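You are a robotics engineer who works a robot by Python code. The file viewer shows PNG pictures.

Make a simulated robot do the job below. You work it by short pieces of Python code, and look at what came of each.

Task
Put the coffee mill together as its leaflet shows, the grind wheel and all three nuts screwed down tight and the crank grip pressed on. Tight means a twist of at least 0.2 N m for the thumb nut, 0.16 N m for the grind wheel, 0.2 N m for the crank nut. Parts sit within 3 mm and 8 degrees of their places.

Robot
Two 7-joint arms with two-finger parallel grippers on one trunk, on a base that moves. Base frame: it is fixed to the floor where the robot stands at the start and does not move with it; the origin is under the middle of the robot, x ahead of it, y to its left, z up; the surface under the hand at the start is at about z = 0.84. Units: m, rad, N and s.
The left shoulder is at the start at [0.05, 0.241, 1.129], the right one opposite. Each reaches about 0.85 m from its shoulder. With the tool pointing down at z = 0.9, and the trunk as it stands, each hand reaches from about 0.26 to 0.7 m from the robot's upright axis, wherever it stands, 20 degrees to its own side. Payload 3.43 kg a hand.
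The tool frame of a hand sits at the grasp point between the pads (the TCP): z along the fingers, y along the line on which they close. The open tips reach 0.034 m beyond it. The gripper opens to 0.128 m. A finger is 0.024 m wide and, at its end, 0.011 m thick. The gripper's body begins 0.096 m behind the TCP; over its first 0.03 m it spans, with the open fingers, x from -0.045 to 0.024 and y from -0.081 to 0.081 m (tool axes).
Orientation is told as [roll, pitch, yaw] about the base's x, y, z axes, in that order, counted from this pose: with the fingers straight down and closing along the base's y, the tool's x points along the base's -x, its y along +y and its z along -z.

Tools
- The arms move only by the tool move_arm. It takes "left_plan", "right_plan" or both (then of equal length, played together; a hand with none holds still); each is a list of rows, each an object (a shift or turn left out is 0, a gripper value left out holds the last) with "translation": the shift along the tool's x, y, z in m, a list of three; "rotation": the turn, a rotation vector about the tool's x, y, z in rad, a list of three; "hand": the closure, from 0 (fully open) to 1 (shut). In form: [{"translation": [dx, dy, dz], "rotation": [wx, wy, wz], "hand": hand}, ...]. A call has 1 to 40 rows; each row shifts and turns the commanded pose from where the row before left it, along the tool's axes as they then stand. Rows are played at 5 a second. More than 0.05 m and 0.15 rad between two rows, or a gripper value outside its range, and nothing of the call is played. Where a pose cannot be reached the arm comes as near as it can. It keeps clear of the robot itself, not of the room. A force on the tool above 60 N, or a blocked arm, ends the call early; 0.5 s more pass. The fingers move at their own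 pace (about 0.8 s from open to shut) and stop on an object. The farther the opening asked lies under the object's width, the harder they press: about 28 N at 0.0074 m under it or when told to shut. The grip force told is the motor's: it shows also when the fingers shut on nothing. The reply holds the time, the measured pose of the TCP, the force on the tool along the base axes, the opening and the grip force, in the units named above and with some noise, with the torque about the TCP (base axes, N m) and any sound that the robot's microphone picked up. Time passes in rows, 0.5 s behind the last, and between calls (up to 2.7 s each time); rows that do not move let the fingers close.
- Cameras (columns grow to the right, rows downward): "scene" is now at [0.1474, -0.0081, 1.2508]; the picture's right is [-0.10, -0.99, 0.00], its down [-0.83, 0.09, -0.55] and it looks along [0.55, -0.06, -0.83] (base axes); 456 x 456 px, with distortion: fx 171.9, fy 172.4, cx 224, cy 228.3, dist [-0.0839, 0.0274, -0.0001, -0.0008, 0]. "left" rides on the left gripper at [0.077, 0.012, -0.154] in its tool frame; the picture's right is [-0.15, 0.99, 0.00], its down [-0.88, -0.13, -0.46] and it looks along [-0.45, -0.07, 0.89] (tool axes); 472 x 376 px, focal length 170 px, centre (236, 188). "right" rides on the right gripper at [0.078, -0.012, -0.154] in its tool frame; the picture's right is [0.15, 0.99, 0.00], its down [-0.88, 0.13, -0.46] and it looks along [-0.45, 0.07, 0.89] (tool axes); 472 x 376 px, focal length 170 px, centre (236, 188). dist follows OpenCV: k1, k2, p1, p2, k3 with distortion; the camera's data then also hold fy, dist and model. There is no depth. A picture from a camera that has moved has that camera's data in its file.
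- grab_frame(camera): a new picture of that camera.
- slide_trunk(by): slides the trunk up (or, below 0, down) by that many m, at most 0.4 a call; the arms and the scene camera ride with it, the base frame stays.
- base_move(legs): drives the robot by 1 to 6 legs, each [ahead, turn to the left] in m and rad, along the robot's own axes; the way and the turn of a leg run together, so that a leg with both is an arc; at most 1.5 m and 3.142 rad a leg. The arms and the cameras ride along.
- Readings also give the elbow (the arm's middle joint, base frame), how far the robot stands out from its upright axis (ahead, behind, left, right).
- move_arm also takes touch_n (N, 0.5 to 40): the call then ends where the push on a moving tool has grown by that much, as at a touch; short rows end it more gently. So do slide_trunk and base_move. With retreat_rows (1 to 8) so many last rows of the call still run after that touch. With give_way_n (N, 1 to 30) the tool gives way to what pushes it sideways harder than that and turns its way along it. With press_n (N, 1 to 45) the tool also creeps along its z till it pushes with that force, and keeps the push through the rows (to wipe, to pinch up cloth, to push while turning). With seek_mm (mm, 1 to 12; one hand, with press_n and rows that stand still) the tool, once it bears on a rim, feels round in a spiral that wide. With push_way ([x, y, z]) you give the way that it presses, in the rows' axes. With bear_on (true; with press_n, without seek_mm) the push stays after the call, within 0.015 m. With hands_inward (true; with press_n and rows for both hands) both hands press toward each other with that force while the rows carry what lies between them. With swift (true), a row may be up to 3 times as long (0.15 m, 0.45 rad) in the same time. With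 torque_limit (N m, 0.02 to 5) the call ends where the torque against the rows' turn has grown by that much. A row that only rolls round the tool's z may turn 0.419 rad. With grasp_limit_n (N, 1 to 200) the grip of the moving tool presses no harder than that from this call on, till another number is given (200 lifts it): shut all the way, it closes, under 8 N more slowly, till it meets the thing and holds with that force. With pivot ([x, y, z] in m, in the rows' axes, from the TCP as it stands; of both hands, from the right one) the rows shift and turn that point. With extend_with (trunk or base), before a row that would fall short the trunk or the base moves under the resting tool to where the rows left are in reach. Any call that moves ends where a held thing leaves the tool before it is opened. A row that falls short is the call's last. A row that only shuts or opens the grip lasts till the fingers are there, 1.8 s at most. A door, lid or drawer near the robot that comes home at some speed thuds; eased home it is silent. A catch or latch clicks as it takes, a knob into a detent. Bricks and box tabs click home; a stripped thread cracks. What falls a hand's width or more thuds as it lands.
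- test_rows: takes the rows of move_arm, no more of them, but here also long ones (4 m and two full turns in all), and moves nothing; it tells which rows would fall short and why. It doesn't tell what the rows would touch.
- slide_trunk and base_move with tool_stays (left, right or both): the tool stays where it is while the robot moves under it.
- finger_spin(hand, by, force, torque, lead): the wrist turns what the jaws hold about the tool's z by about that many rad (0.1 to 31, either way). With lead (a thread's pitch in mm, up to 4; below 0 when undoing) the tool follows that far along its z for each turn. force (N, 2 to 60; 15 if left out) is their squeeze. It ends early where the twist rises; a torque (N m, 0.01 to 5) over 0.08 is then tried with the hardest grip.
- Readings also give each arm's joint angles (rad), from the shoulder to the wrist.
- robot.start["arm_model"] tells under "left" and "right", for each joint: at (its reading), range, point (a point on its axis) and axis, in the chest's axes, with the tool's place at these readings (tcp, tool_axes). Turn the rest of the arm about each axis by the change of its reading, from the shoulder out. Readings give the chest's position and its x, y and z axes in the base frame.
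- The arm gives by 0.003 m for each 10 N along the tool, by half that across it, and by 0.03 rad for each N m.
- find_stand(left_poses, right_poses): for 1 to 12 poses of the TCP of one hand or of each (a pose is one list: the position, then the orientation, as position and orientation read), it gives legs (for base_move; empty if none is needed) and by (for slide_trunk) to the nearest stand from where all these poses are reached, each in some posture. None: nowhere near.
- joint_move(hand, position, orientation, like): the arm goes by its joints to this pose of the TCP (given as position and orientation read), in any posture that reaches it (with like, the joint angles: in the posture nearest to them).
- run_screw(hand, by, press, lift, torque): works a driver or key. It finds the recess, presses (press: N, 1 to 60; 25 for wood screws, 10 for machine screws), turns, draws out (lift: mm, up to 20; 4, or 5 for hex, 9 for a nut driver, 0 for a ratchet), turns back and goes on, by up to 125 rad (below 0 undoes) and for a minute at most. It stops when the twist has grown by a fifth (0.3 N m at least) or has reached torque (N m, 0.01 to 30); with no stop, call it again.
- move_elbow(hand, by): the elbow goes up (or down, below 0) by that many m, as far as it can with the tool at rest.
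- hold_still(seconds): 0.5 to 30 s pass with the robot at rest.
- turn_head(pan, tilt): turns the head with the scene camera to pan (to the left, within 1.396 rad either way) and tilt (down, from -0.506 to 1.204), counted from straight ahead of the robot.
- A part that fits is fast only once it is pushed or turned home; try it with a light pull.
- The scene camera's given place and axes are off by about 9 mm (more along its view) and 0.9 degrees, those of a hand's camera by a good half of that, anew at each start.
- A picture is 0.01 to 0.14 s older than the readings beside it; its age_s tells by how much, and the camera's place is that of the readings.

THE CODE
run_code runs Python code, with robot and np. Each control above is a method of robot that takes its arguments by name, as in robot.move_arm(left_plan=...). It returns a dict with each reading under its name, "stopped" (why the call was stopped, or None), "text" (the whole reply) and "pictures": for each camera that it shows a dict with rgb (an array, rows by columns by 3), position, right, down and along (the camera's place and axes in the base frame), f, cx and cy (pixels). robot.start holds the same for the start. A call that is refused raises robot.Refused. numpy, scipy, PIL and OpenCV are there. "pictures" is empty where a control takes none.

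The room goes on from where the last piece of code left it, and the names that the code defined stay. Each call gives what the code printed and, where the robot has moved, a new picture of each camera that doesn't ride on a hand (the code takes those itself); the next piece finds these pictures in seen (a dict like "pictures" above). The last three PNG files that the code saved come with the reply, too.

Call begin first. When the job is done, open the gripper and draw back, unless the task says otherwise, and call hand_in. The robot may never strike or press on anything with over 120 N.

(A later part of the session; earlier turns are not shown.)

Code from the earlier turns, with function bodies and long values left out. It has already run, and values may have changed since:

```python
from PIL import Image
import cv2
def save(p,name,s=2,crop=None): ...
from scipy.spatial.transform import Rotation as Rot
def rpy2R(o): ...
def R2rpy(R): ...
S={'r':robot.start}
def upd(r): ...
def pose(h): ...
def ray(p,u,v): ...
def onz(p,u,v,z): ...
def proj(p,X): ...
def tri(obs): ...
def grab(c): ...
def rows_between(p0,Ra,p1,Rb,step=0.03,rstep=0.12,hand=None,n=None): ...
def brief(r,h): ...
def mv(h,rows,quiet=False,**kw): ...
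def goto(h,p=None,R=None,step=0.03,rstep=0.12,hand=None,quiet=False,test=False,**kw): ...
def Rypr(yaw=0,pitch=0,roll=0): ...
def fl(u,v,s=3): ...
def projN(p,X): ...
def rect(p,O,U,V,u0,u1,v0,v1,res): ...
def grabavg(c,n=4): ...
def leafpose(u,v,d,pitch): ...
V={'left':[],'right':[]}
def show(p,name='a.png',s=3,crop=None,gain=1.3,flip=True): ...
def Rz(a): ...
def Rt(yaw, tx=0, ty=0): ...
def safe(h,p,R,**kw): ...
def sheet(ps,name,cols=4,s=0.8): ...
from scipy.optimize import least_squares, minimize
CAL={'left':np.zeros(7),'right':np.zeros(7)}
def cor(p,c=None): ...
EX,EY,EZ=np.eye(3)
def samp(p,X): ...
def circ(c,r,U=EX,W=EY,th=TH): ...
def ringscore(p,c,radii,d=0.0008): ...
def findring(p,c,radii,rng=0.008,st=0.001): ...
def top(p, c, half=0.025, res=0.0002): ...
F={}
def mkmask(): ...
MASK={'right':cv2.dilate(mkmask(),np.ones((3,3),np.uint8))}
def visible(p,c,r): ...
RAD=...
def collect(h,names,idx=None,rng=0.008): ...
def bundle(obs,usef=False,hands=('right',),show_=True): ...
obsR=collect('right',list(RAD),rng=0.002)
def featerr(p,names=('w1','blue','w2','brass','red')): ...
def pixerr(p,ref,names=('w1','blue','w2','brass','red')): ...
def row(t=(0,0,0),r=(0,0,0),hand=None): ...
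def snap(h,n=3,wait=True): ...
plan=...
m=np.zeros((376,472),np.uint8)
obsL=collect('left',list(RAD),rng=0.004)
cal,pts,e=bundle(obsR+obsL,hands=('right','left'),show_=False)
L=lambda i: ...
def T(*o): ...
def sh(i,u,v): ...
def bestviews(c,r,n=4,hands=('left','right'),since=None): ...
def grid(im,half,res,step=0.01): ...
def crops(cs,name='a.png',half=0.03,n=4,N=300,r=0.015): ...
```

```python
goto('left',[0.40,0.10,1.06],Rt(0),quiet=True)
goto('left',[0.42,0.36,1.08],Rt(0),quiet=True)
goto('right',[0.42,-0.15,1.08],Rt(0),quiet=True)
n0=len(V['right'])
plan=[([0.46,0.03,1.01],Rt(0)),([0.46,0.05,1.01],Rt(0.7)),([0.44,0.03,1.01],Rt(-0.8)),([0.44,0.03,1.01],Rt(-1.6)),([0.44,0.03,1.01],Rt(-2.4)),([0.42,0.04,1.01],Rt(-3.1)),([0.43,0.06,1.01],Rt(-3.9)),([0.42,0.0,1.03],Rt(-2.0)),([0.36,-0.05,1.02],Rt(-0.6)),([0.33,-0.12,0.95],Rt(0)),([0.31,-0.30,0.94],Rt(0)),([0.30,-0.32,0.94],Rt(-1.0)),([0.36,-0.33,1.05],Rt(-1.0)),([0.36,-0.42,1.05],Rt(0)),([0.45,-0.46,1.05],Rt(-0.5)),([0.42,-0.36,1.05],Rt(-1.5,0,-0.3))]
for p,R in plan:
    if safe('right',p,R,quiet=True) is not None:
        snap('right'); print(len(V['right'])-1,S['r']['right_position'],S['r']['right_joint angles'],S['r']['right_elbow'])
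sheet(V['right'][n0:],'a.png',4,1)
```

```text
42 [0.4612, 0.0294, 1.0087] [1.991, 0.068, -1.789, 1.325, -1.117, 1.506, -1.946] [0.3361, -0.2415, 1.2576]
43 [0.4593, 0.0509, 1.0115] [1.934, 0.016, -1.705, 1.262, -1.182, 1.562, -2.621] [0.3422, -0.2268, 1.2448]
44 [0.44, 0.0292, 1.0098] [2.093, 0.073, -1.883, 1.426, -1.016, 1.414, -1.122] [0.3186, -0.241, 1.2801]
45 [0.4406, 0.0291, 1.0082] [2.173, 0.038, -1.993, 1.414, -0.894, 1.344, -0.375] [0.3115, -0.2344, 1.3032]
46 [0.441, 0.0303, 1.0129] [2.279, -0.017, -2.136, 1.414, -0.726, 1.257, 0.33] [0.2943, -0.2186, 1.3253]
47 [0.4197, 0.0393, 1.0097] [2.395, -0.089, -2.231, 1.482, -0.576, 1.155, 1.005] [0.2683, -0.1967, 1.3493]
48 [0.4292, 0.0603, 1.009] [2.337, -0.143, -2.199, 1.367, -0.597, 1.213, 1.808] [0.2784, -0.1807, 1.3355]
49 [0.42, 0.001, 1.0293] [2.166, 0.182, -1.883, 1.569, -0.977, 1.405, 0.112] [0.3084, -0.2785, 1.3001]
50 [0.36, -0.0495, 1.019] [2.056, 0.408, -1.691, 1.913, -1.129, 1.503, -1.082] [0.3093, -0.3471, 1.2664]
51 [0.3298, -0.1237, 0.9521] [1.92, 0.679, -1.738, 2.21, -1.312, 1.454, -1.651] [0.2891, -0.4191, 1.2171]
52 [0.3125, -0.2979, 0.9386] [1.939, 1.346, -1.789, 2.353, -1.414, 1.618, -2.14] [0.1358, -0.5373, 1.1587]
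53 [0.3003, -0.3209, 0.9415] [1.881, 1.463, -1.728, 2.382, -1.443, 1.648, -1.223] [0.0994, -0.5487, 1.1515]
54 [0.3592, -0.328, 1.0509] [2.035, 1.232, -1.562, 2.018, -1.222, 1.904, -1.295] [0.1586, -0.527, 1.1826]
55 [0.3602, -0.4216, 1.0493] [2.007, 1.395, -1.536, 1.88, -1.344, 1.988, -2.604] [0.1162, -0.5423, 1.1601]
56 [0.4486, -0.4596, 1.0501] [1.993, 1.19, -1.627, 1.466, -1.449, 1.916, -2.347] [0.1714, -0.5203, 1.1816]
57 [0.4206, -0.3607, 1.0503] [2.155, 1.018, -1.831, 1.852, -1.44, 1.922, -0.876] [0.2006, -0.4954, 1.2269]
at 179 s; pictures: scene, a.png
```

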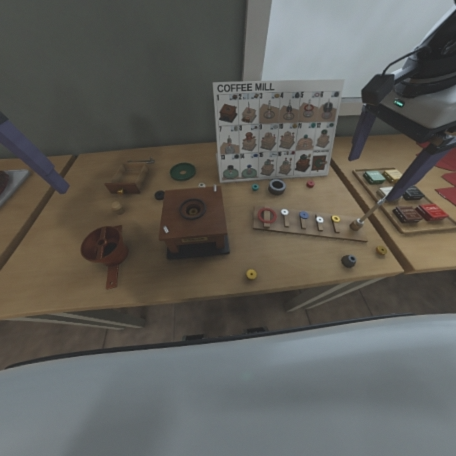

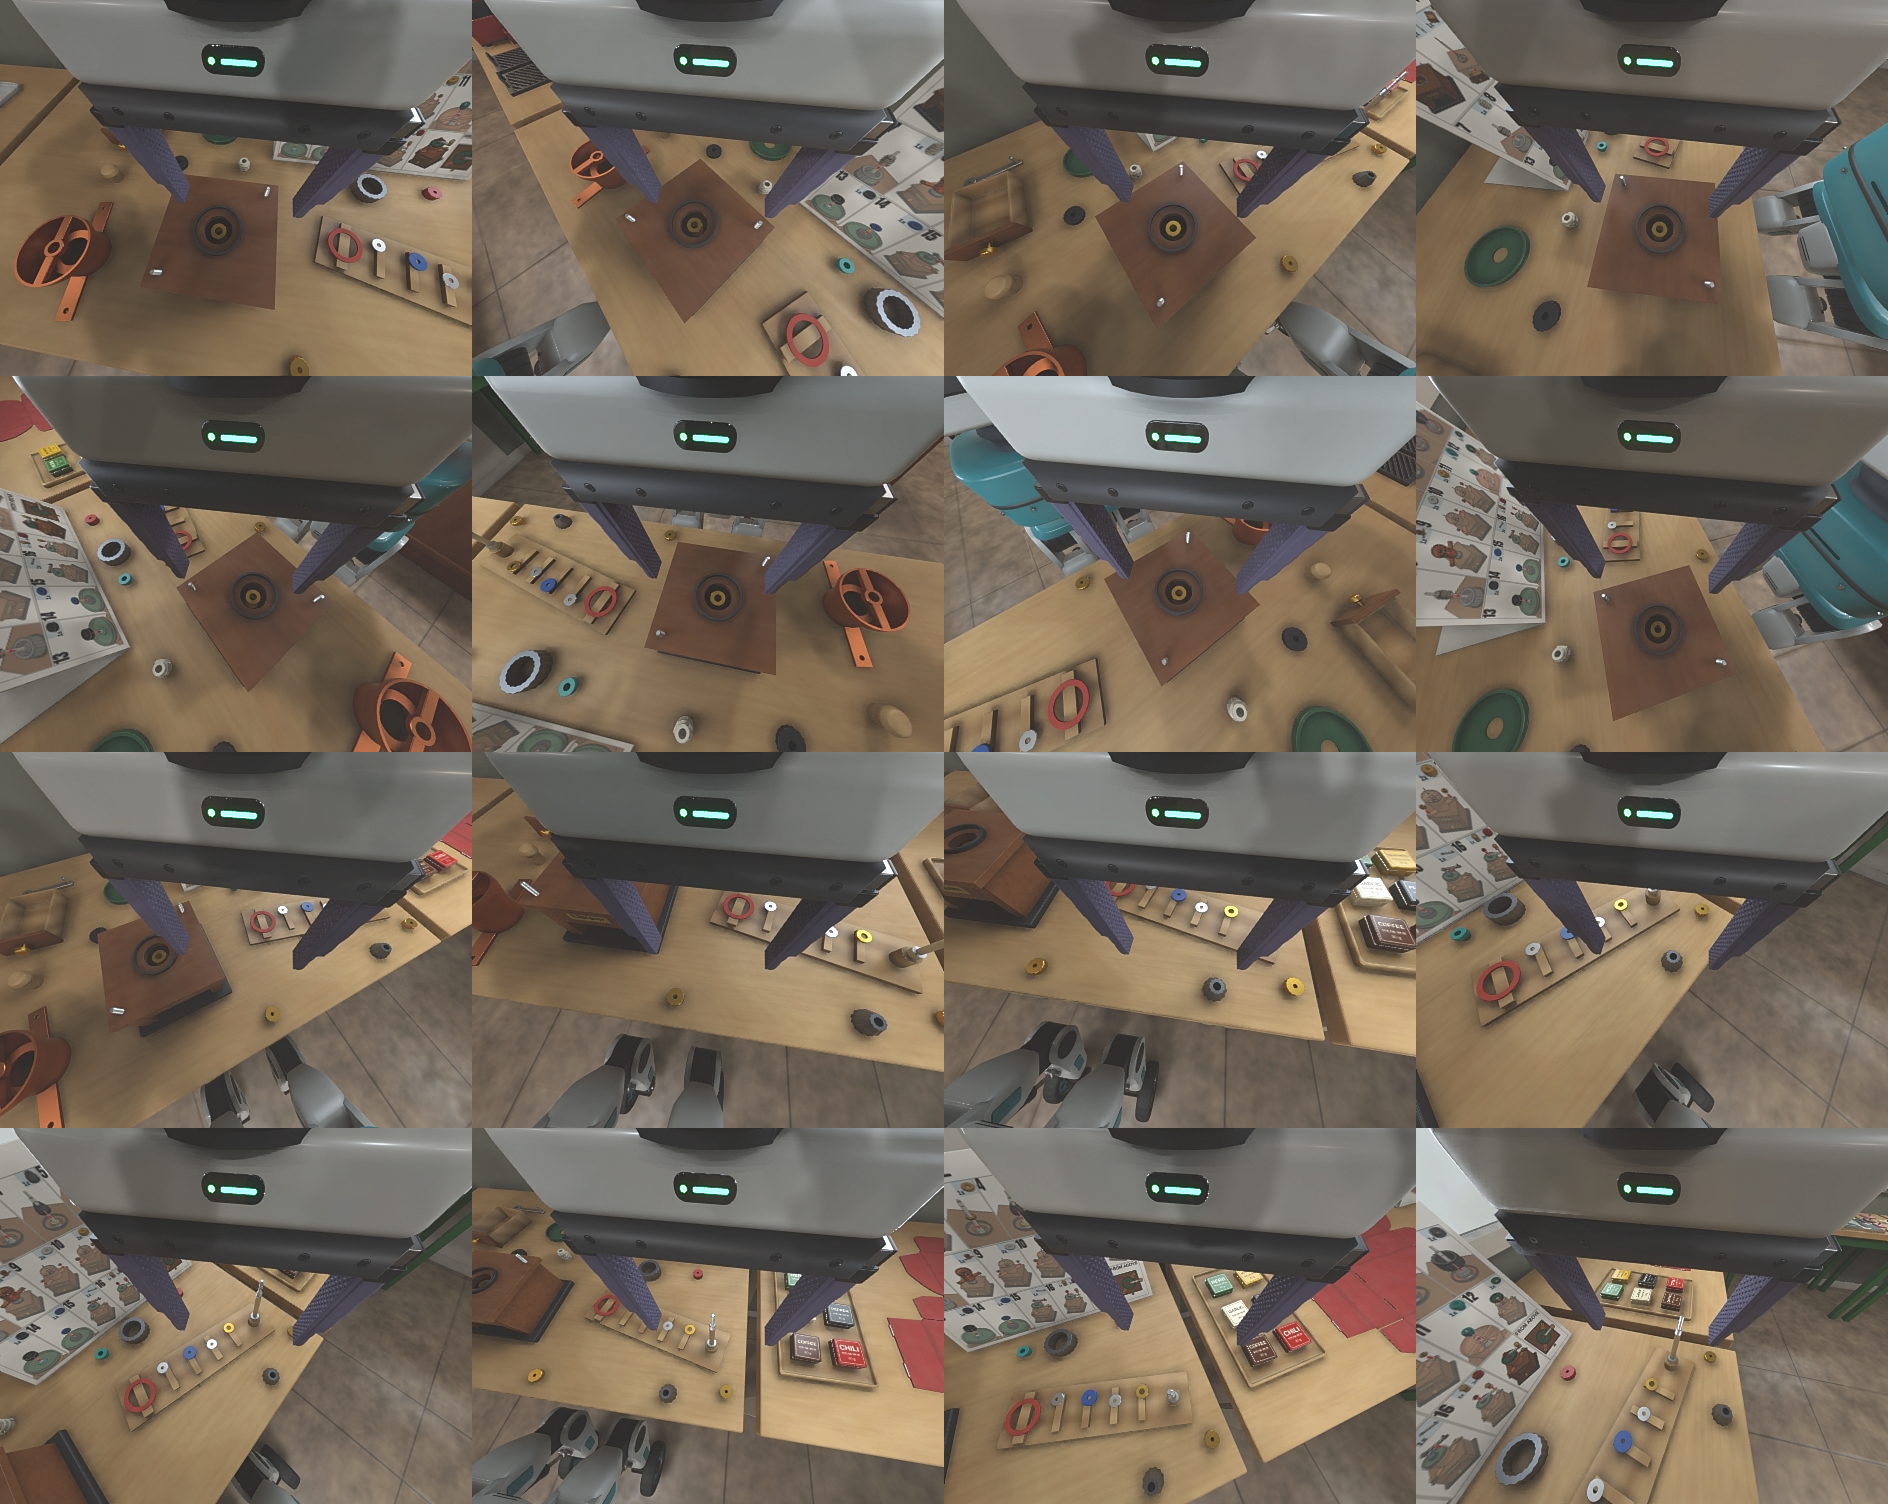

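```python
Rr=lambda i:cor(V['right'][i])
def shr(i,u,v): k=i-42; return (Rr(i),471-(u-472*(k%4)),375-(v-376*(k//4)))
F['cone'],e=tri([shr(51,877,1025),shr(52,1218,988),shr(53,1674,958),shr(56,1150,1486)]);print(F['cone'],e)
F['nutB'],e=tri([shr(52,1295,986),shr(53,1702,910),shr(55,726,1392),shr(56,1212,1440)]);print(F['nutB'],e)
F['nutA'][2]=0.856
RAD.update(bush=[0.011,0.0052],wheel=[0.018,0.0052],spring=[0.0095,0.0052],lid=[0.013],nutA=[0.0125,0.003],nutB=[0.0125,0.003],hub=[0.0125,0.0078],cone=[0.0052,0.009])
names=list(RAD)
idxR=list(range(12))+[14,20,26]+list(range(42,58))
obsR=collect('right',names,idx=idxR,rng=0.004); obsL=collect('left',names,rng=0.004)
from scipy.sparse import lil_matrix
def bundle2(obs,st=0.0007,sr=0.001,sp=0.2):
    names=sorted({o[2] for o in obs}); views=sorted({o[:2] for o in obs}); hands=('right','left')
    nn=len(names); o0=12+3*nn
    vi={v:k for k,v in enumerate(views)}; ni={n:k for k,n in enumerate(names)}
    base={}
    for v in views:
        p=V[v[0]][v[1]]; M=np.array([p['right'],p['down'],p['along']],float).T; U,_,Vt=np.linalg.svd(M); base[v]=(np.array(p['position']),U@Vt)
    C0=np.array([base[v][0] for v in views]); M0=np.array([base[v][1] for v in views]); hi=np.array([hands.index(v[0]) for v in views])
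    ov=np.array([vi[o[:2]] for o in obs]); on=np.array([ni[o[2]] for o in obs]); uv=np.array([o[3] for o in obs])
    def res(x):
        cal=x[:12].reshape(2,6)[hi]; pts=x[12:o0].reshape(-1,3); d=x[o0:].reshape(-1,6)
        C=C0+np.einsum('nij,nj->ni',M0,cal[:,:3])+d[:,:3]
        M=Rot.from_rotvec(d[:,3:]).as_matrix()@M0@Rot.from_rotvec(cal[:,3:]).as_matrix()
        Y=np.einsum('nji,nj->ni',M[ov],pts[on]-C[ov])
        e=(169.7*Y[:,:2]/Y[:,2:]+[236,188]-uv)/sp
        return np.r_[e.ravel(),(d/np.array([st]*3+[sr]*3)).ravel()]
    x0=np.r_[CAL['right'][:6],CAL['left'][:6],np.concatenate([F[n] for n in names]),np.zeros(6*len(views))]
    o=least_squares(res,x0,loss='soft_l1',f_scale=1.5,x_scale=0.001)
    sd=np.sqrt(np.diag(np.linalg.pinv(o.jac.T@o.jac)))
    e=res(o.x)[:2*len(obs)].reshape(-1,2)*sp; d=o.x[o0:].reshape(-1,6)
    print('n',len(obs),'rms',np.sqrt((e**2).mean()),'med',np.median(np.linalg.norm(e,axis=1)),'view sd',d.std(0)*1000)
    for k,h in enumerate(hands): print(h,o.x[6*k:6*k+6]*1000,'sd',sd[6*k:6*k+6]*1000)
    return {h:np.r_[o.x[6*k:6*k+6],0] for k,h in enumerate(hands)},{n:o.x[12+3*k:15+3*k] for k,n in enumerate(names)},e,dict(zip(views,d))
obs=obsR+obsL
cal,pts,e,dv=bundle2(obs)
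obs=[o for o,ee in zip(obs,e) if np.linalg.norm(ee)<0.7]
cal,pts,e,dv=bundle2(obs); CAL.update(cal); F.update(pts)
for n in pts: print(n,pts[n],sum(o[2]==n for o in obs))
for v in dv: print(v,np.round(dv[v]*1000,1))
```

```text
[ 0.2852 -0.3475  0.8629] [0.5, 3.0, 1.3, 3.3]
[ 0.3036 -0.4585  0.8528] [1.9, 1.8, 0.7, 0.7]
n 352 rms 0.17410856664257854 med 0.10592328332862787 view sd [0.5835 0.8003 0.5597 0.7463 0.5514 0.5828]
right [ 3.444   0.4625 -6.3404 -7.1697  2.6262  7.9001] sd [0.2108 0.4316 0.7418 0.5501 0.4897 0.6487]
left [ 2.2605  1.2437 -3.2324  1.2255  0.326   6.8195] sd [0.247  0.4897 0.7284 0.7236 0.5387 0.6645]
n 348 rms 0.10848408072614676 med 0.10561798959217855 view sd [0.5838 0.7849 0.5739 0.6903 0.5278 0.5681]
right [ 3.4637  0.5243 -6.3797 -7.0448  2.5803  7.8458] sd [0.2098 0.4296 0.7393 0.5463 0.4866 0.6462]
left [ 2.2279  1.1761 -3.3049  0.8658  0.373   6.8968] sd [0.2468 0.4885 0.725  0.7253 0.538  0.664 ]
blue [ 0.4428 -0.2724  0.8628] 28
brass [ 0.4182 -0.3665  0.8626] 25
burr [ 0.5764 -0.2253  0.8666] 22
bush [0.431  0.0529 0.9346] 26
cone [ 0.2865 -0.3469  0.8672] 19
hub [0.3792 0.2898 0.9101] 8
lid [0.7091 0.1073 0.8446] 14
nutA [ 0.2817 -0.0778  0.8551] 19
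nutB [ 0.3049 -0.4579  0.8557] 17
red [ 0.4537 -0.1582  0.8617] 27
rnut [ 0.585  -0.3561  0.857 ] 18
spring [0.5988 0.035  0.8713] 28
teal [ 0.5841 -0.1496  0.8586] 24
w1 [ 0.4613 -0.2163  0.8606] 31
w2 [ 0.4211 -0.3156  0.8605] 25
wheel [0.5899 0.1822 0.8535] 17
('left', 0) [-0.1 -1.3 -0.8 -0.1  0.9  0.4]
('left', 1) [-0.2  0.8  0.6  0.8  0.   0.7]
('left', 2) [ 0.  -0.4  0.2 -0.3 -0.   0.1]
('left', 3) [-0.3 -0.1 -0.  -0.  -0.1 -0.4]
('left', 4) [-0.4 -0.1 -0.2  0.   0.2 -0.1]
('left', 5) [ 0.3  0.7 -1.   0.1 -0.4 -0.5]
('left', 6) [ 0.   0.5  0.3  0.3 -0.2 -0.5]
('left', 7) [-0.4  1.2  0.7  0.7 -0.4 -0.5]
('left', 8) [ 0.3  0.7 -0.3  0.  -0.2  0.4]
('left', 9) [ 0.1  0.2  0.5  0.7  0.3 -0.6]
('left', 10) [-0.3  1.4 -1.4  0.3  0.9  0.2]
('left', 11) [ 0.8  0.   0.4 -0.2 -0.4 -0.1]
('left', 12) [-0.1  1.5  0.2  0.9 -0.  -0.4]
('left', 13) [-0.8  0.6 -0.1  0.2  0.4  0.5]
('left', 14) [ 0.2  0.4  0.6 -0.1 -0.3  0.1]
('left', 15) [-0.6  0.4 -0.1  0.5 -0.2  0.9]
('left', 16) [ 0.5  0.4 -0.8 -0.2 -0.7 -0.3]
('left', 17) [ 0.1  0.1 -0.2  0.4  0.2  0.2]
('left', 18) [ 0.4  1.2  0.   1.3 -0.   1.4]
('right', 0) [-1.1 -1.  -0.6 -0.7 -0.8  0.1]
('right', 1) [-0.4 -0.   1.   0.8  0.1  0.1]
('right', 2) [-0.2 -0.6 -1.1  0.9  0.3  0.5]
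('right', 3) [-0.2 -0.9 -0.4 -0.1 -0.1  1.5]
('right', 4) [ 0.2  0.6 -0.2  0.2  0.  -0.3]
('right', 5) [-0.3 -1.   0.6 -0.4 -0.2 -1.3]
('right', 6) [ 0.  -1.9  0.3 -0.6 -0.1  0.8]
('right', 7) [ 0.3  0.4  0.6  0.6 -0.1 -0.4]
('right', 8) [-0.1 -1.1  0.2 -0.5 -0.4 -1. ]
('right', 9) [-0.5  0.   0.4 -0.3  0.1 -0.8]
('right', 10) [-0.2 -0.2  0.2 -0.3  0.1 -0.3]
('right', 11) [ 0.9  0.3  0.2 -0.  -0.2  0.1]
('right', 14) [ 1.3 -0.5 -0.4  0.2 -0.7  0. ]
('right', 20) [-0.7  0.2  0.  -1.6  2.  -0.9]
('right', 26) [-0.1  0.1 -0.1  0.1  0.3 -0.1]
('right', 42) [ 1.5 -1.3 -0.9 -0.6 -0.1 -0.2]
('right', 43) [-0.1 -0.  -0.   0.5  0.4 -0.2]
('right', 44) [-0.7  0.4  0.7  0.5  0.   0.4]
('right', 45) [-0.  -1.5 -0.  -0.6  0.5 -0.3]
('right', 46) [ 0.2 -0.1  0.1  0.2  0.   0.2]
('right', 47) [ 0.7 -1.   0.1 -0.4 -1.3  0.5]
('right', 48) [ 0.7 -0.6  1.4 -0.2 -0.5  0.3]
('right', 49) [ 0.1 -0.8 -0.8 -0.9  0.2  1.2]
('right', 50) [ 0.4 -1.  -0.1 -1.5 -0.  -0.3]
('right', 51) [-2.  -0.1 -0.  -0.   1.4 -0.1]
('right', 52) [ 0.7  1.1 -1.1 -2.8  0.1  0.2]
('right', 53) [-0.1  0.   0.3  0.1  0.   0.3]
('right', 54) [-0.   0.3  0.9  0.3 -0.3 -0. ]
('right', 55) [ 0.1  0.6 -0.   0.5 -0.1 -0.2]
('right', 56) [-0.4  0.7 -0.3  0.3  0.6  0.8]
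('right', 57) [ 0.6 -0.7 -0.3 -0.5 -0.4 -0.3]
at 179 s; pictures: none, as the robot has not moved
```

```python
NOM={}
for h in V:
    cs=np.array([p['R'].T@(p['position']-p['tcp']) for p in V[h]]); 
    Ms=Rot.from_matrix([p['R'].T@np.array([p['right'],p['down'],p['along']]).T for p in V[h]])
    NOM[h]=(cs.mean(0),Ms.mean().as_matrix())
    print(h,cs.mean(0),cs.std(0),(Ms.mean().inv()*Ms).as_rotvec().std(0),NOM[h][1].T)
def tview(p):
    c,M=NOM[p['h']]; q=dict(p); q['position']=c; q['right'],q['down'],q['along']=M.T; return cor(q)
def est(p):
    c,M=NOM[p['h']]; Mc=np.array([p['right'],p['down'],p['along']]).T; U,_,Vt=np.linalg.svd(Mc); R=U@Vt@M.T
    return np.array(p['position'])-R@c,R
# which of the two readings is nearer the fitted truth?
for h in V:
    a=[];b=[]
    for (hh,i),d in dv.items():
        if hh!=h: continue
        p=V[h][i]; t,R=est(p); tru=t+d[:3]+np.cross(d[3:],t-p['position'])
        a.append(t-tru); b.append(p['tcp']-tru)
    a=np.array(a)*1000;b=np.array(b)*1000
    print(h,'cam',a.std(0),'tcp',b.std(0),'mean',((a+b)/2).std(0))
    print('cam in tool',tview(V[h][0])['position'])
goto('right',[0.36,-0.2,1.05],Rt(0),hand=1,quiet=True)
goto('right',[0.35,-0.18,0.895],Rt(0))
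a=snap('right'); show(a)
r=mv('right',[row([0,0,0.002])]*15,touch_n=3)
b=snap('right'); print(est(b)[0],b['tcp'],S['r']['right_contact_force'])
goto('right',[0.35,-0.18,0.92],Rt(0))
```

```text
left [ 0.0774  0.0115 -0.1545] [0.001  0.001  0.0008] [0.0015 0.0013 0.0013] [[-0.1469  0.9892  0.0001]
 [-0.8807 -0.1307 -0.4553]
 [-0.4503 -0.067   0.8903]]
right [ 0.078  -0.0108 -0.1536] [0.0011 0.0011 0.0008] [0.0012 0.0014 0.0012] [[ 0.1464  0.9892 -0.0004]
 [-0.8806  0.1301 -0.4557]
 [-0.4508  0.0671  0.8901]]
left cam [0.429  0.7109 0.5665] tcp [0.6874 0.8016 0.5938] mean [0.3976 0.639  0.4061]
cam in tool [ 0.0775  0.0138 -0.1579]
right cam [0.7265 0.7482 0.575 ] tcp [0.8264 0.8172 0.6176] mean [0.5614 0.6027 0.3897]
cam in tool [ 0.0809 -0.0077 -0.1595]
right t 183.8 p [0.3524, -0.1795, 0.8936] o [0.001, -0.007, 0.0] F [0.6, -0.1, -0.3] T [0.0, 0.02, 0.0] w 0.0002 g 22.5 stop None
   > right joints allow a turn about the tool's z of: [4.887, -1.047]
right t 187.3 p [0.3515, -0.1797, 0.8749] o [0.003, -0.007, -0.002] F [-0.1, -0.1, 1.1] T [0.01, -0.03, 0.0] w 0.0002 g 21.6 stop stopped in row 13 (right hand): the force on the tool changed by as much as was asked; the commanded pose now lies on the row's line, as far along as the tool got
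   > right joints allow a turn about the tool's z of: [4.712, -1.222]
   > stopped in row 13 (right hand): the force on the tool changed by as much as was asked; the commanded pose now lies on the row's line, as far along as the tool got
[ 0.3522 -0.1793  0.8738] [ 0.3515 -0.1797  0.8749] [-0.2, 0.2, -0.2]
right t 188.7 p [0.3522, -0.1797, 0.9209] o [0.006, 0.001, -0.002] F [-1.0, -0.6, 0.2] T [0.02, 0.03, -0.01] w 0.0002 g 21.9 stop None
   > right joints allow a turn about the tool's z of: [5.061, -1.047]
at 189 s; pictures: scene, a.png
```

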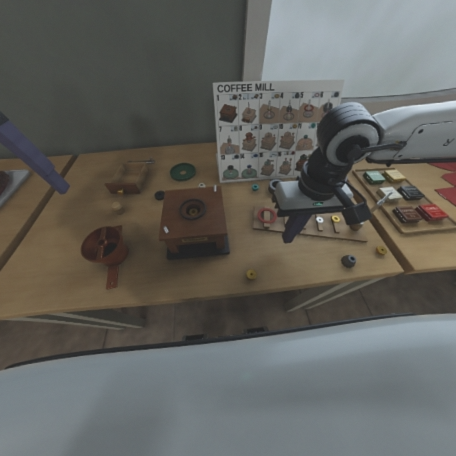

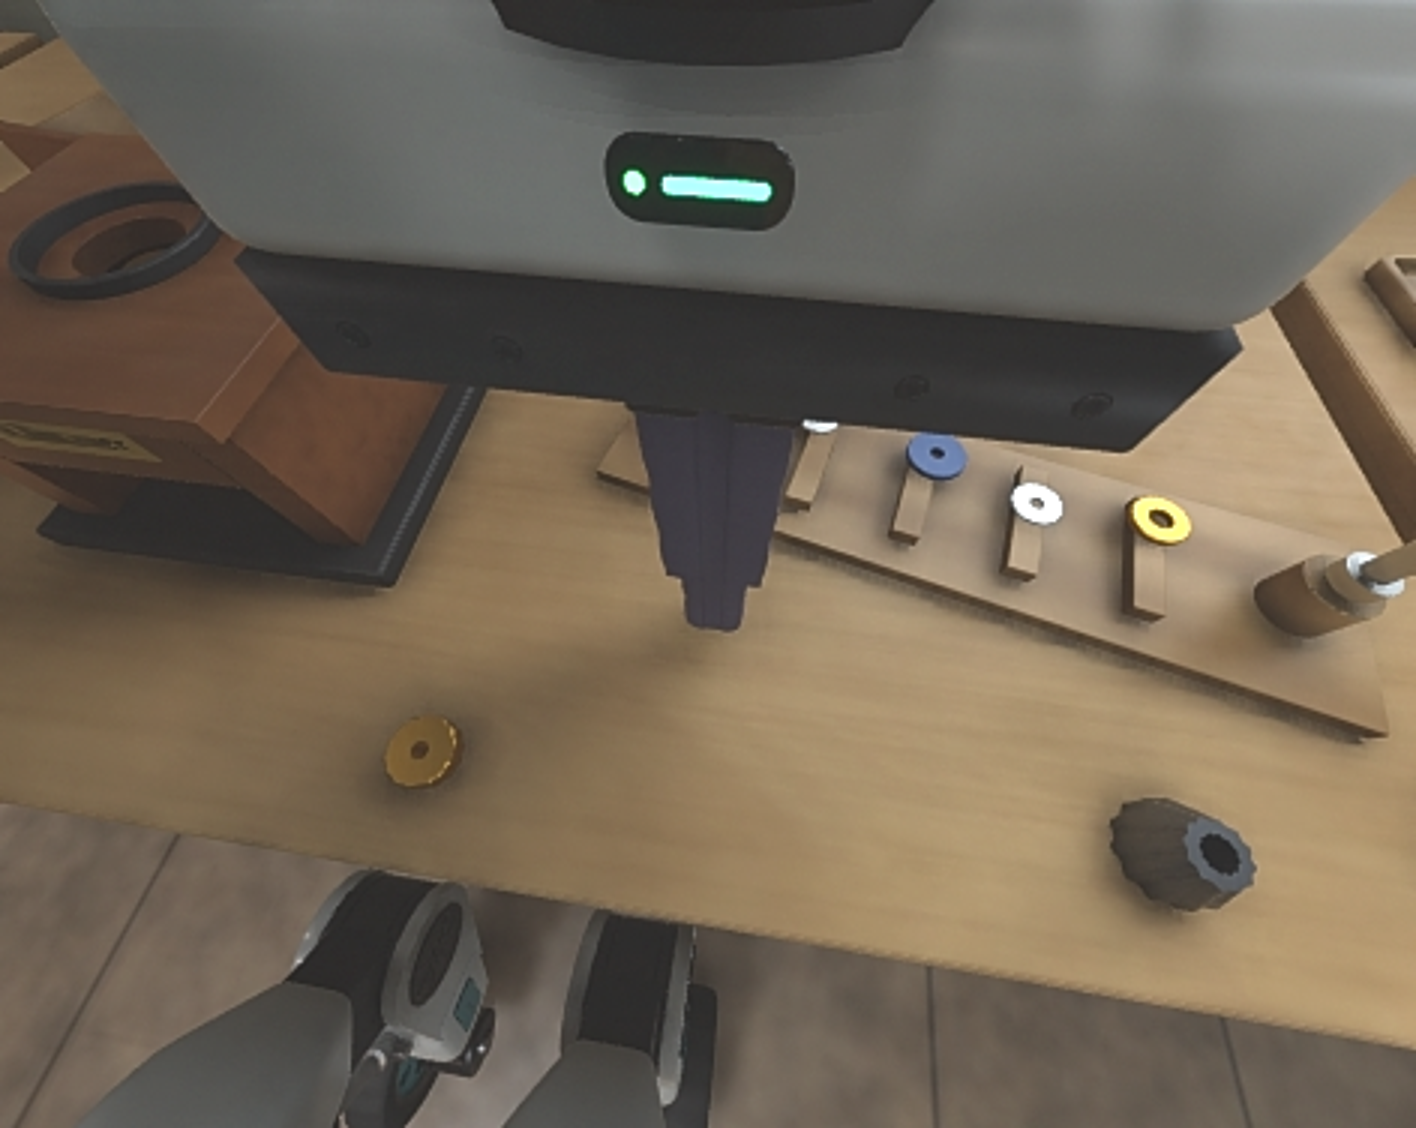

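```python
def onplane(p,u,v,ax,val):
    o,d=ray(p,u,v); return o+d*(val-o[ax])/d[ax]
t=tview(a)
for uv in [(688,627),(740,631),(667,574),(762,585),(637,412),(794,427),(712,629)]:
    print(uv,onplane(t,*fl(*uv),0,0.012)*1000)
t=tview(V['right'][0])
for uv,y in [((570,556),.064),((552,606),.064),((879,597),-.064),((880,650),-.064),((480,382),.064),((390,380),.064)]:
    print(uv,onplane(t,*fl(*uv),1,y)*1000)
t=tview(V['left'][0])
for uv,y in [((549,600),.064),((548,655),.064),((862,556),-.064),((878,604),-.064)]:
    print(uv,onplane(t,*fl(*uv),1,y)*1000)
def side(p,c,z0,z1,half=0.03,res=0.0002):
    d=np.array(c,float)-p['position']; d[2]=0; d/=np.linalg.norm(d); U=np.cross(d,EZ)
    im=rect(p,np.array([c[0],c[1],0]),U,EZ,-half,half,z0,z1,res)
    im=np.clip(im*1.4,0,255).astype(np.uint8)
    for z in np.arange(np.ceil(z0*100)/100,z1,0.01):
        y=int(round((z1-z)/res)); cv2.line(im,(0,y),(12,y),(255,255,0),1); cv2.putText(im,'%d'%round(z*1000),(14,y+4),0,0.35,(255,255,0),1)
    for k in range(-int(half/0.005),int(half/0.005)+1):
        x=int(round((half+k*0.005)/res)); cv2.line(im,(x,0),(x,14 if k==0 else 7),(255,255,0),1)
    return im
print(tri([shr(54,261,1281),shr(55,713,1316),shr(57,1683,1318),shr(56,1174,1398)]))
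goto('right',[0.33,-0.25,1.0],Rt(0),hand=0,quiet=True)
ps=[]
for p,R in [([0.37,-0.33,1.0],Rt(-1.3,0,-0.6)),([0.38,-0.36,0.985],Rt(-1.45,0,-0.85))]:
    if safe('right',p,R,quiet=True) is not None:
        ps.append(snap('right')); print(len(V['right'])-1,S['r']['right_position'],S['r']['right_joint angles'],S['r']['right_elbow'])
for k,p in enumerate(ps): show(p,'ab'[k]+'.png')
```

```text
(688, 627) [12.     10.5292 32.5268]
(740, 631) [ 12.     -10.1498  29.2433]
(667, 574) [ 12.      15.5288 -14.0096]
(762, 585) [ 12.     -14.7395 -14.6765]
(637, 412) [ 12.      16.0804 -85.2822]
(794, 427) [ 12.     -14.3367 -85.5997]
(712, 629) [12.      0.8724 31.1692]
(570, 556) [-10.6181  64.      28.074 ]
(552, 606) [13.4609 64.     25.0631]
(879, 597) [-10.1245 -64.      29.3299]
(880, 650) [ 12.2417 -64.      29.1324]
(480, 382) [-10.4678  64.     -66.0414]
(390, 380) [ 13.6592  64.     -88.8475]
(549, 600) [-9.6289 64.     28.7397]
(548, 655) [13.8325 64.     26.2087]
(862, 556) [ -9.1231 -64.      27.8816]
(878, 604) [ 12.4499 -64.      27.8303]
(array([ 0.3858, -0.42  ,  0.9964]), [3.4, 2.4, 2.0, 5.4])
60 [0.3708, -0.3315, 0.9985] [2.21, 0.908, -2.042, 2.258, -1.583, 1.871, -0.635] [0.2212, -0.4761, 1.2457]
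61 [0.381, -0.3597, 0.9855] [2.187, 0.742, -2.227, 2.194, -1.667, 1.932, -0.436] [0.2537, -0.4383, 1.258]
at 195 s; pictures: scene, a.png, b.png
```

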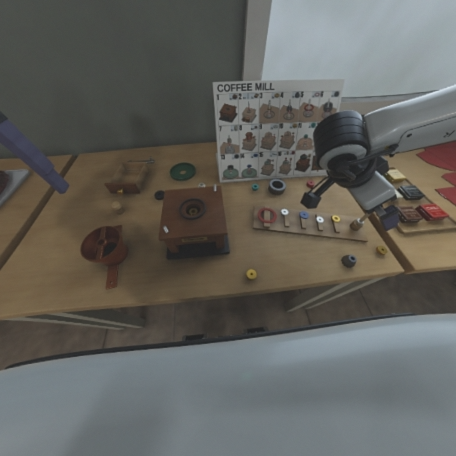

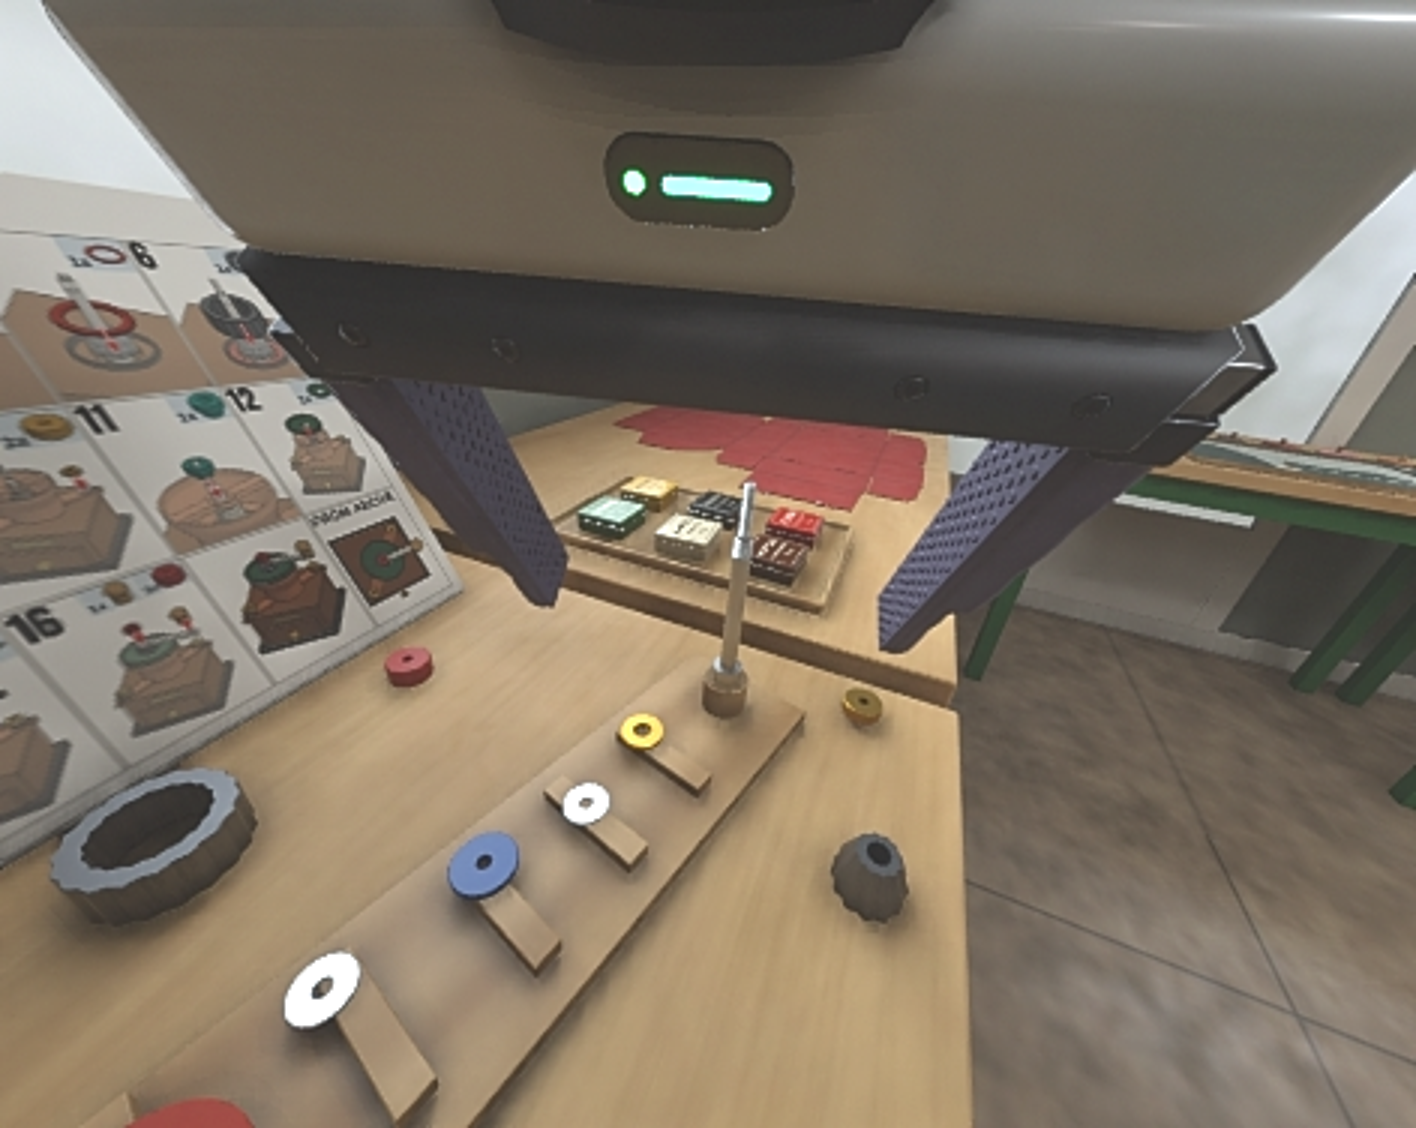

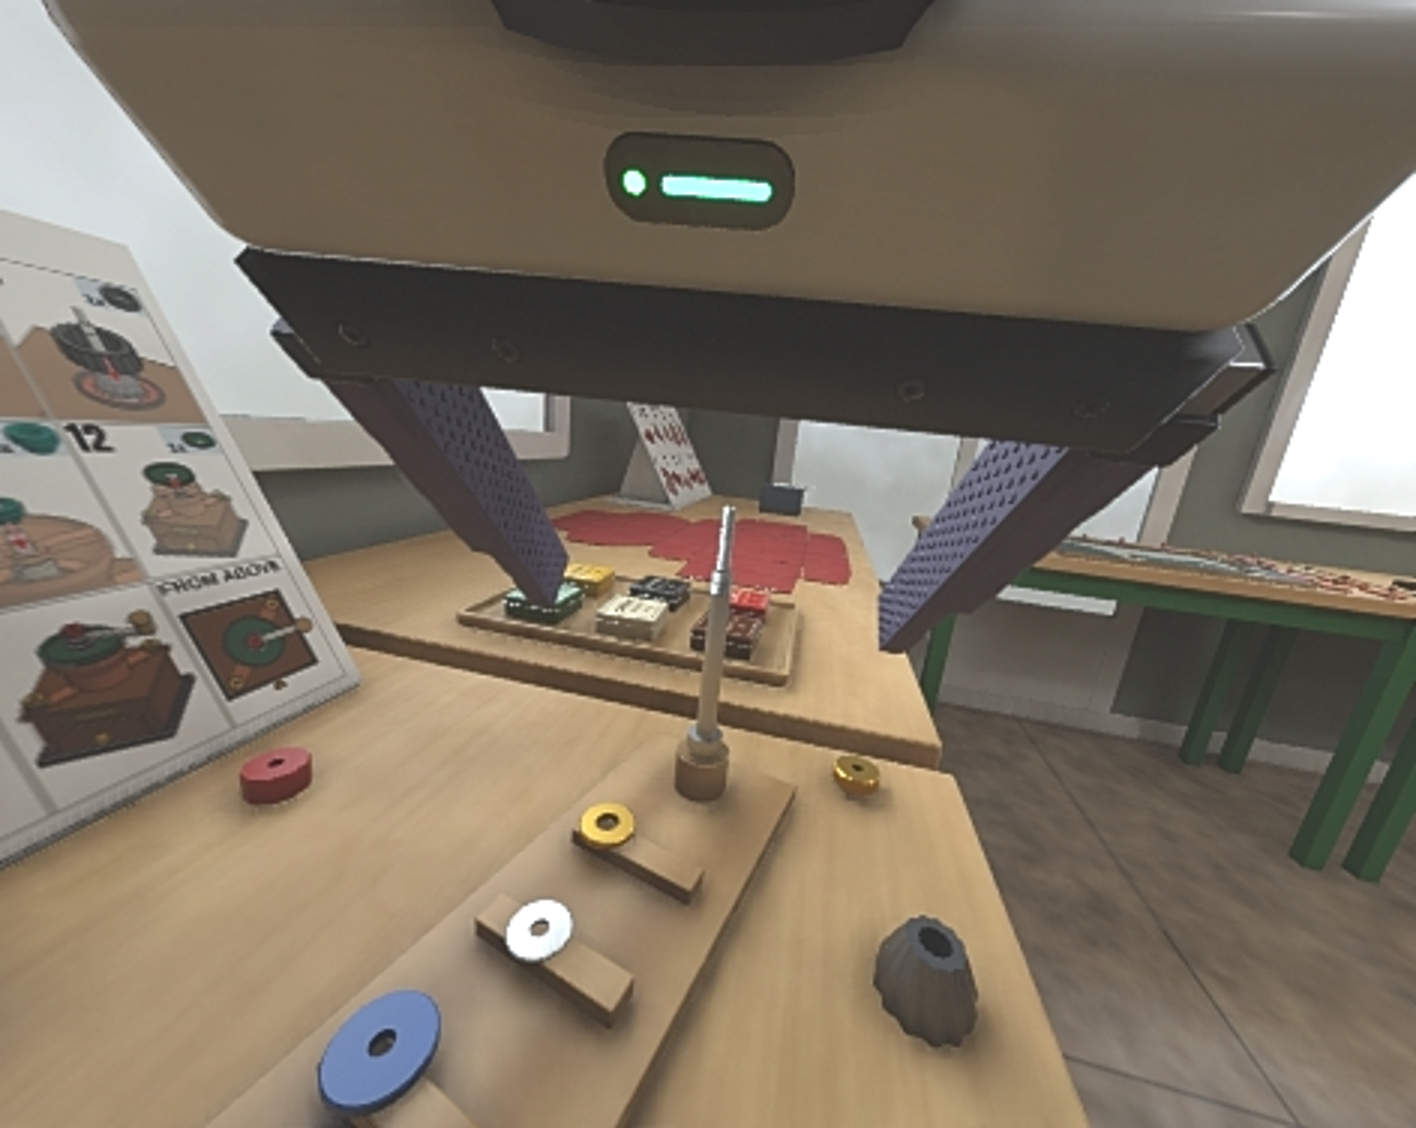

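```python
print(tri([(Rr(60),*fl(749,487)),(Rr(61),*fl(729,510)),shr(55,713,1316),shr(56,1174,1398),(Rr(10),471-(1008-944),375-(861-752))]))
print(tri([(Rr(60),*fl(727,664)),(Rr(61),*fl(706,734)),(Rr(0),*fl(1091,885)),(Rr(59-1),*fl(1375,572))]))
c=np.array([0.385,-0.421,0])
ims=[side(Rr(i),c,0.84,1.01,0.022,0.00016) for i in (60,61,0,2,10)]
Image.fromarray(np.hstack(ims)).save('a.png')
ims=[side(Rr(i),F[n],0.83,0.885,0.025,0.00014) for i,n in ((61,'cone'),(61,'nutB'),(61,'rnut'),(61,'brass'))]
Image.fromarray(np.hstack(ims)).save('b.png')
```

```text
(array([ 0.3871, -0.4205,  0.9967]), [3.4, 2.1, 1.2, 6.5, 0.3])
(array([ 0.3888, -0.4177,  0.8818]), [0.9, 1.8, 0.4, 1.3])
at 195 s; pictures: a.png, b.png
```

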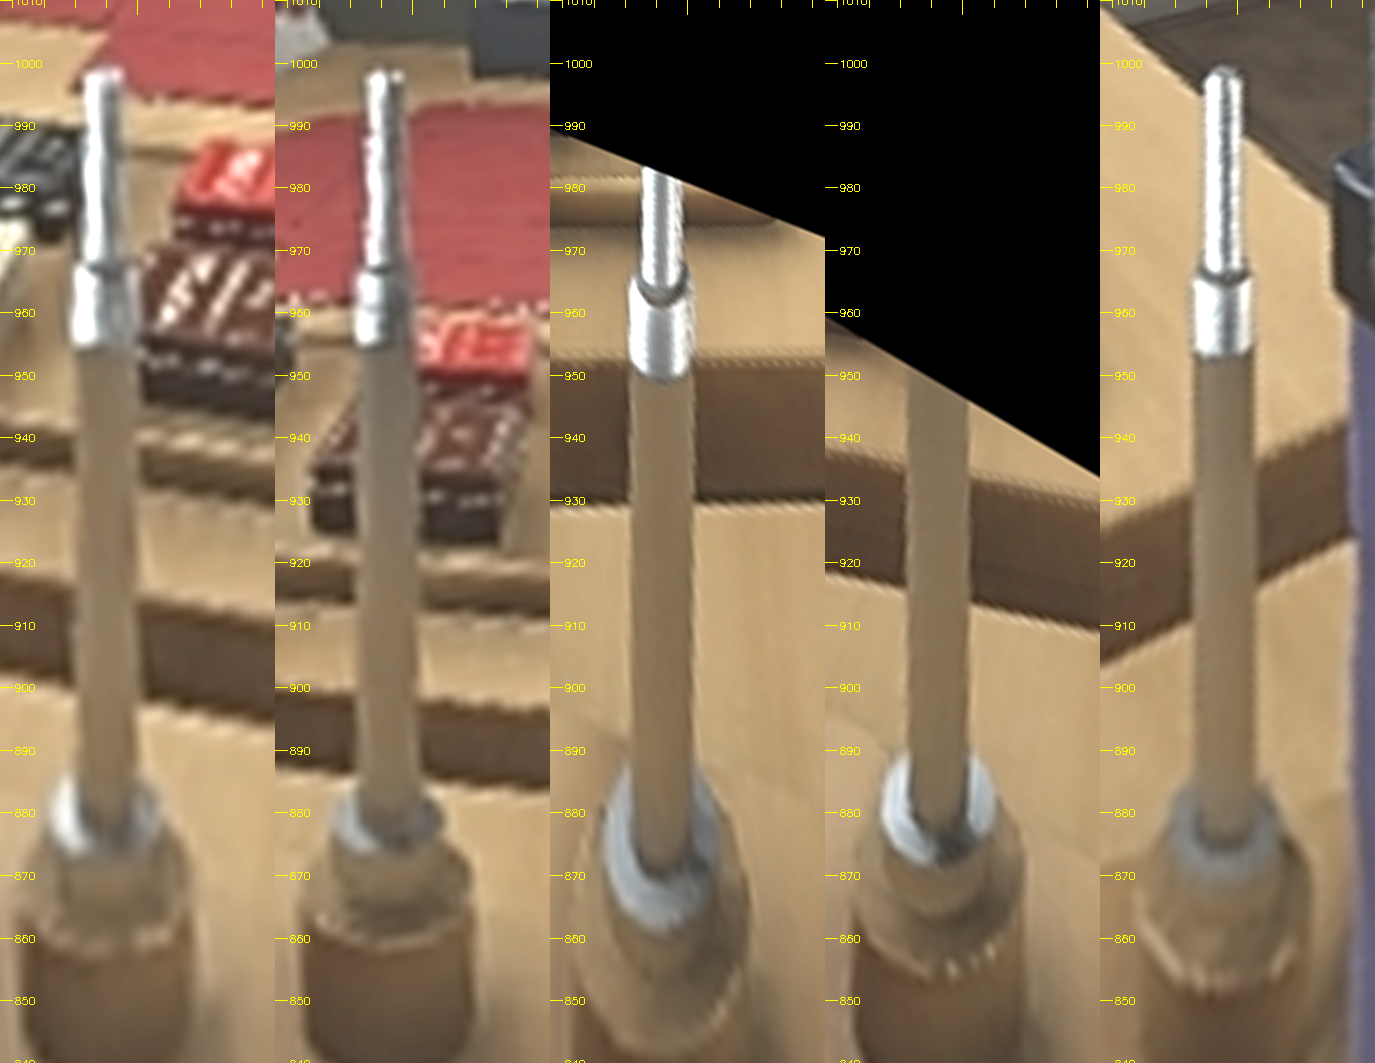

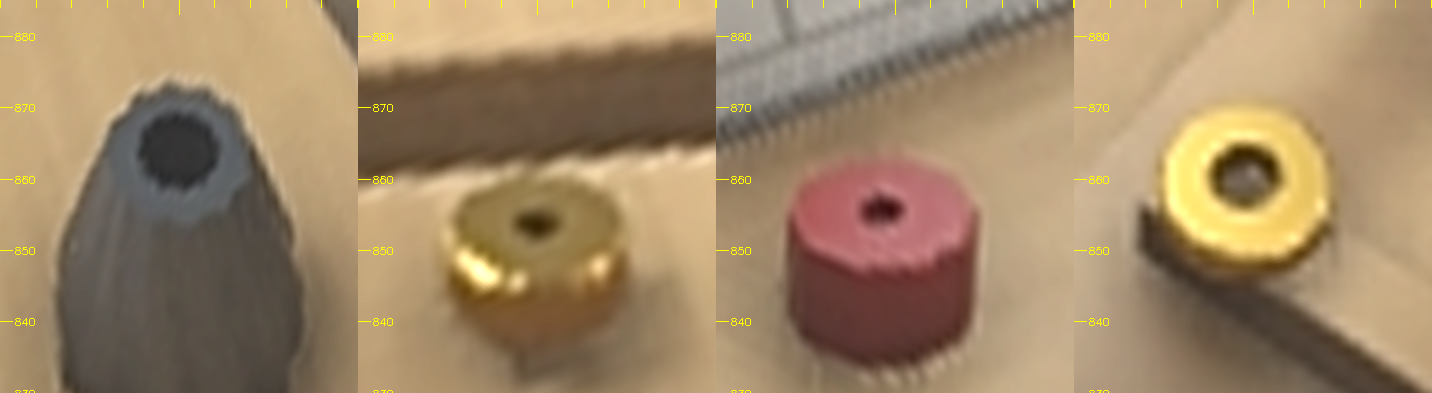

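```python
goto('right',[0.40,-0.28,1.05],Rt(-1.2),quiet=True)
goto('right',[0.50,-0.28,1.0],Rt(0),hand=1,quiet=True)
def where(h,n=1):
    """best estimate of the TCP: mean of the TCP reading and the camera's place"""
    p=grab(h); p['h']=h; t,R=est(p); t2,R2=pose(h)
    return (t+t2)/2, Rot.from_matrix([R,R2]).mean().as_matrix()
def touchz(h,xy,ztop,R,n=2.5,clear=0.012):
    goto(h,[xy[0],xy[1],ztop+0.034+clear],R,quiet=True)
    r=upd(robot.move_arm(**{h+'_plan':[row([0,0,0.001])]*int(clear*1000+8)},touch_n=n))
    t,_=where(h); print('touch',t,'surface z',round(t[2]-0.034,4),r[h+'_contact_force'],bool(r['stopped']))
    mv(h,[row([0,0,-0.012])],quiet=True); return t[2]-0.034
touchz('right',F['rnut'],0.857,Rt(0)); touchz('right',F['rnut'],0.857,Rt(0),clear=0.008)
touchz('right',[0.55,-0.31],0.84,Rt(0),clear=0.025); touchz('right',[0.55,-0.31],0.84,Rt(0),clear=0.008)
goto('right',[0.50,-0.25,1.02],Rt(0),hand=0,quiet=True)
ps=[]
for p,R in [([0.36,-0.03,1.03],Rt(0.3,0,-0.4)),([0.34,0.04,1.0],Rt(0.3,0,-0.55))]:
    if safe('right',p,R,quiet=True) is not None:
        ps.append(snap('right')); print(len(V['right'])-1,S['r']['right_position'],S['r']['right_joint angles'],S['r']['right_elbow'])
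show(ps[-1],'a.png',gain=1.8)
```

```text
touch [ 0.5861 -0.355   0.8878] surface z 0.8538 [-0.2, -0.4, -0.7] True
touch [ 0.5852 -0.3558  0.8883] surface z 0.8543 [-0.3, -0.3, 0.2] True
touch [ 0.5502 -0.3082  0.8731] surface z 0.8391 [0.8, 0.1, 0.4] True
touch [ 0.5512 -0.3094  0.874 ] surface z 0.84 [-0.7, -0.6, 0.9] True
62 [0.3584, -0.0296, 1.0309] [2.101, 0.443, -1.62, 2.213, -1.48, 1.384, -1.651] [0.2994, -0.3576, 1.2792]
63 [0.3404, 0.04, 1.0025] [2.108, 0.154, -1.677, 2.218, -1.698, 1.346, -1.319] [0.3187, -0.2691, 1.2914]
at 227 s; pictures: scene, a.png
```

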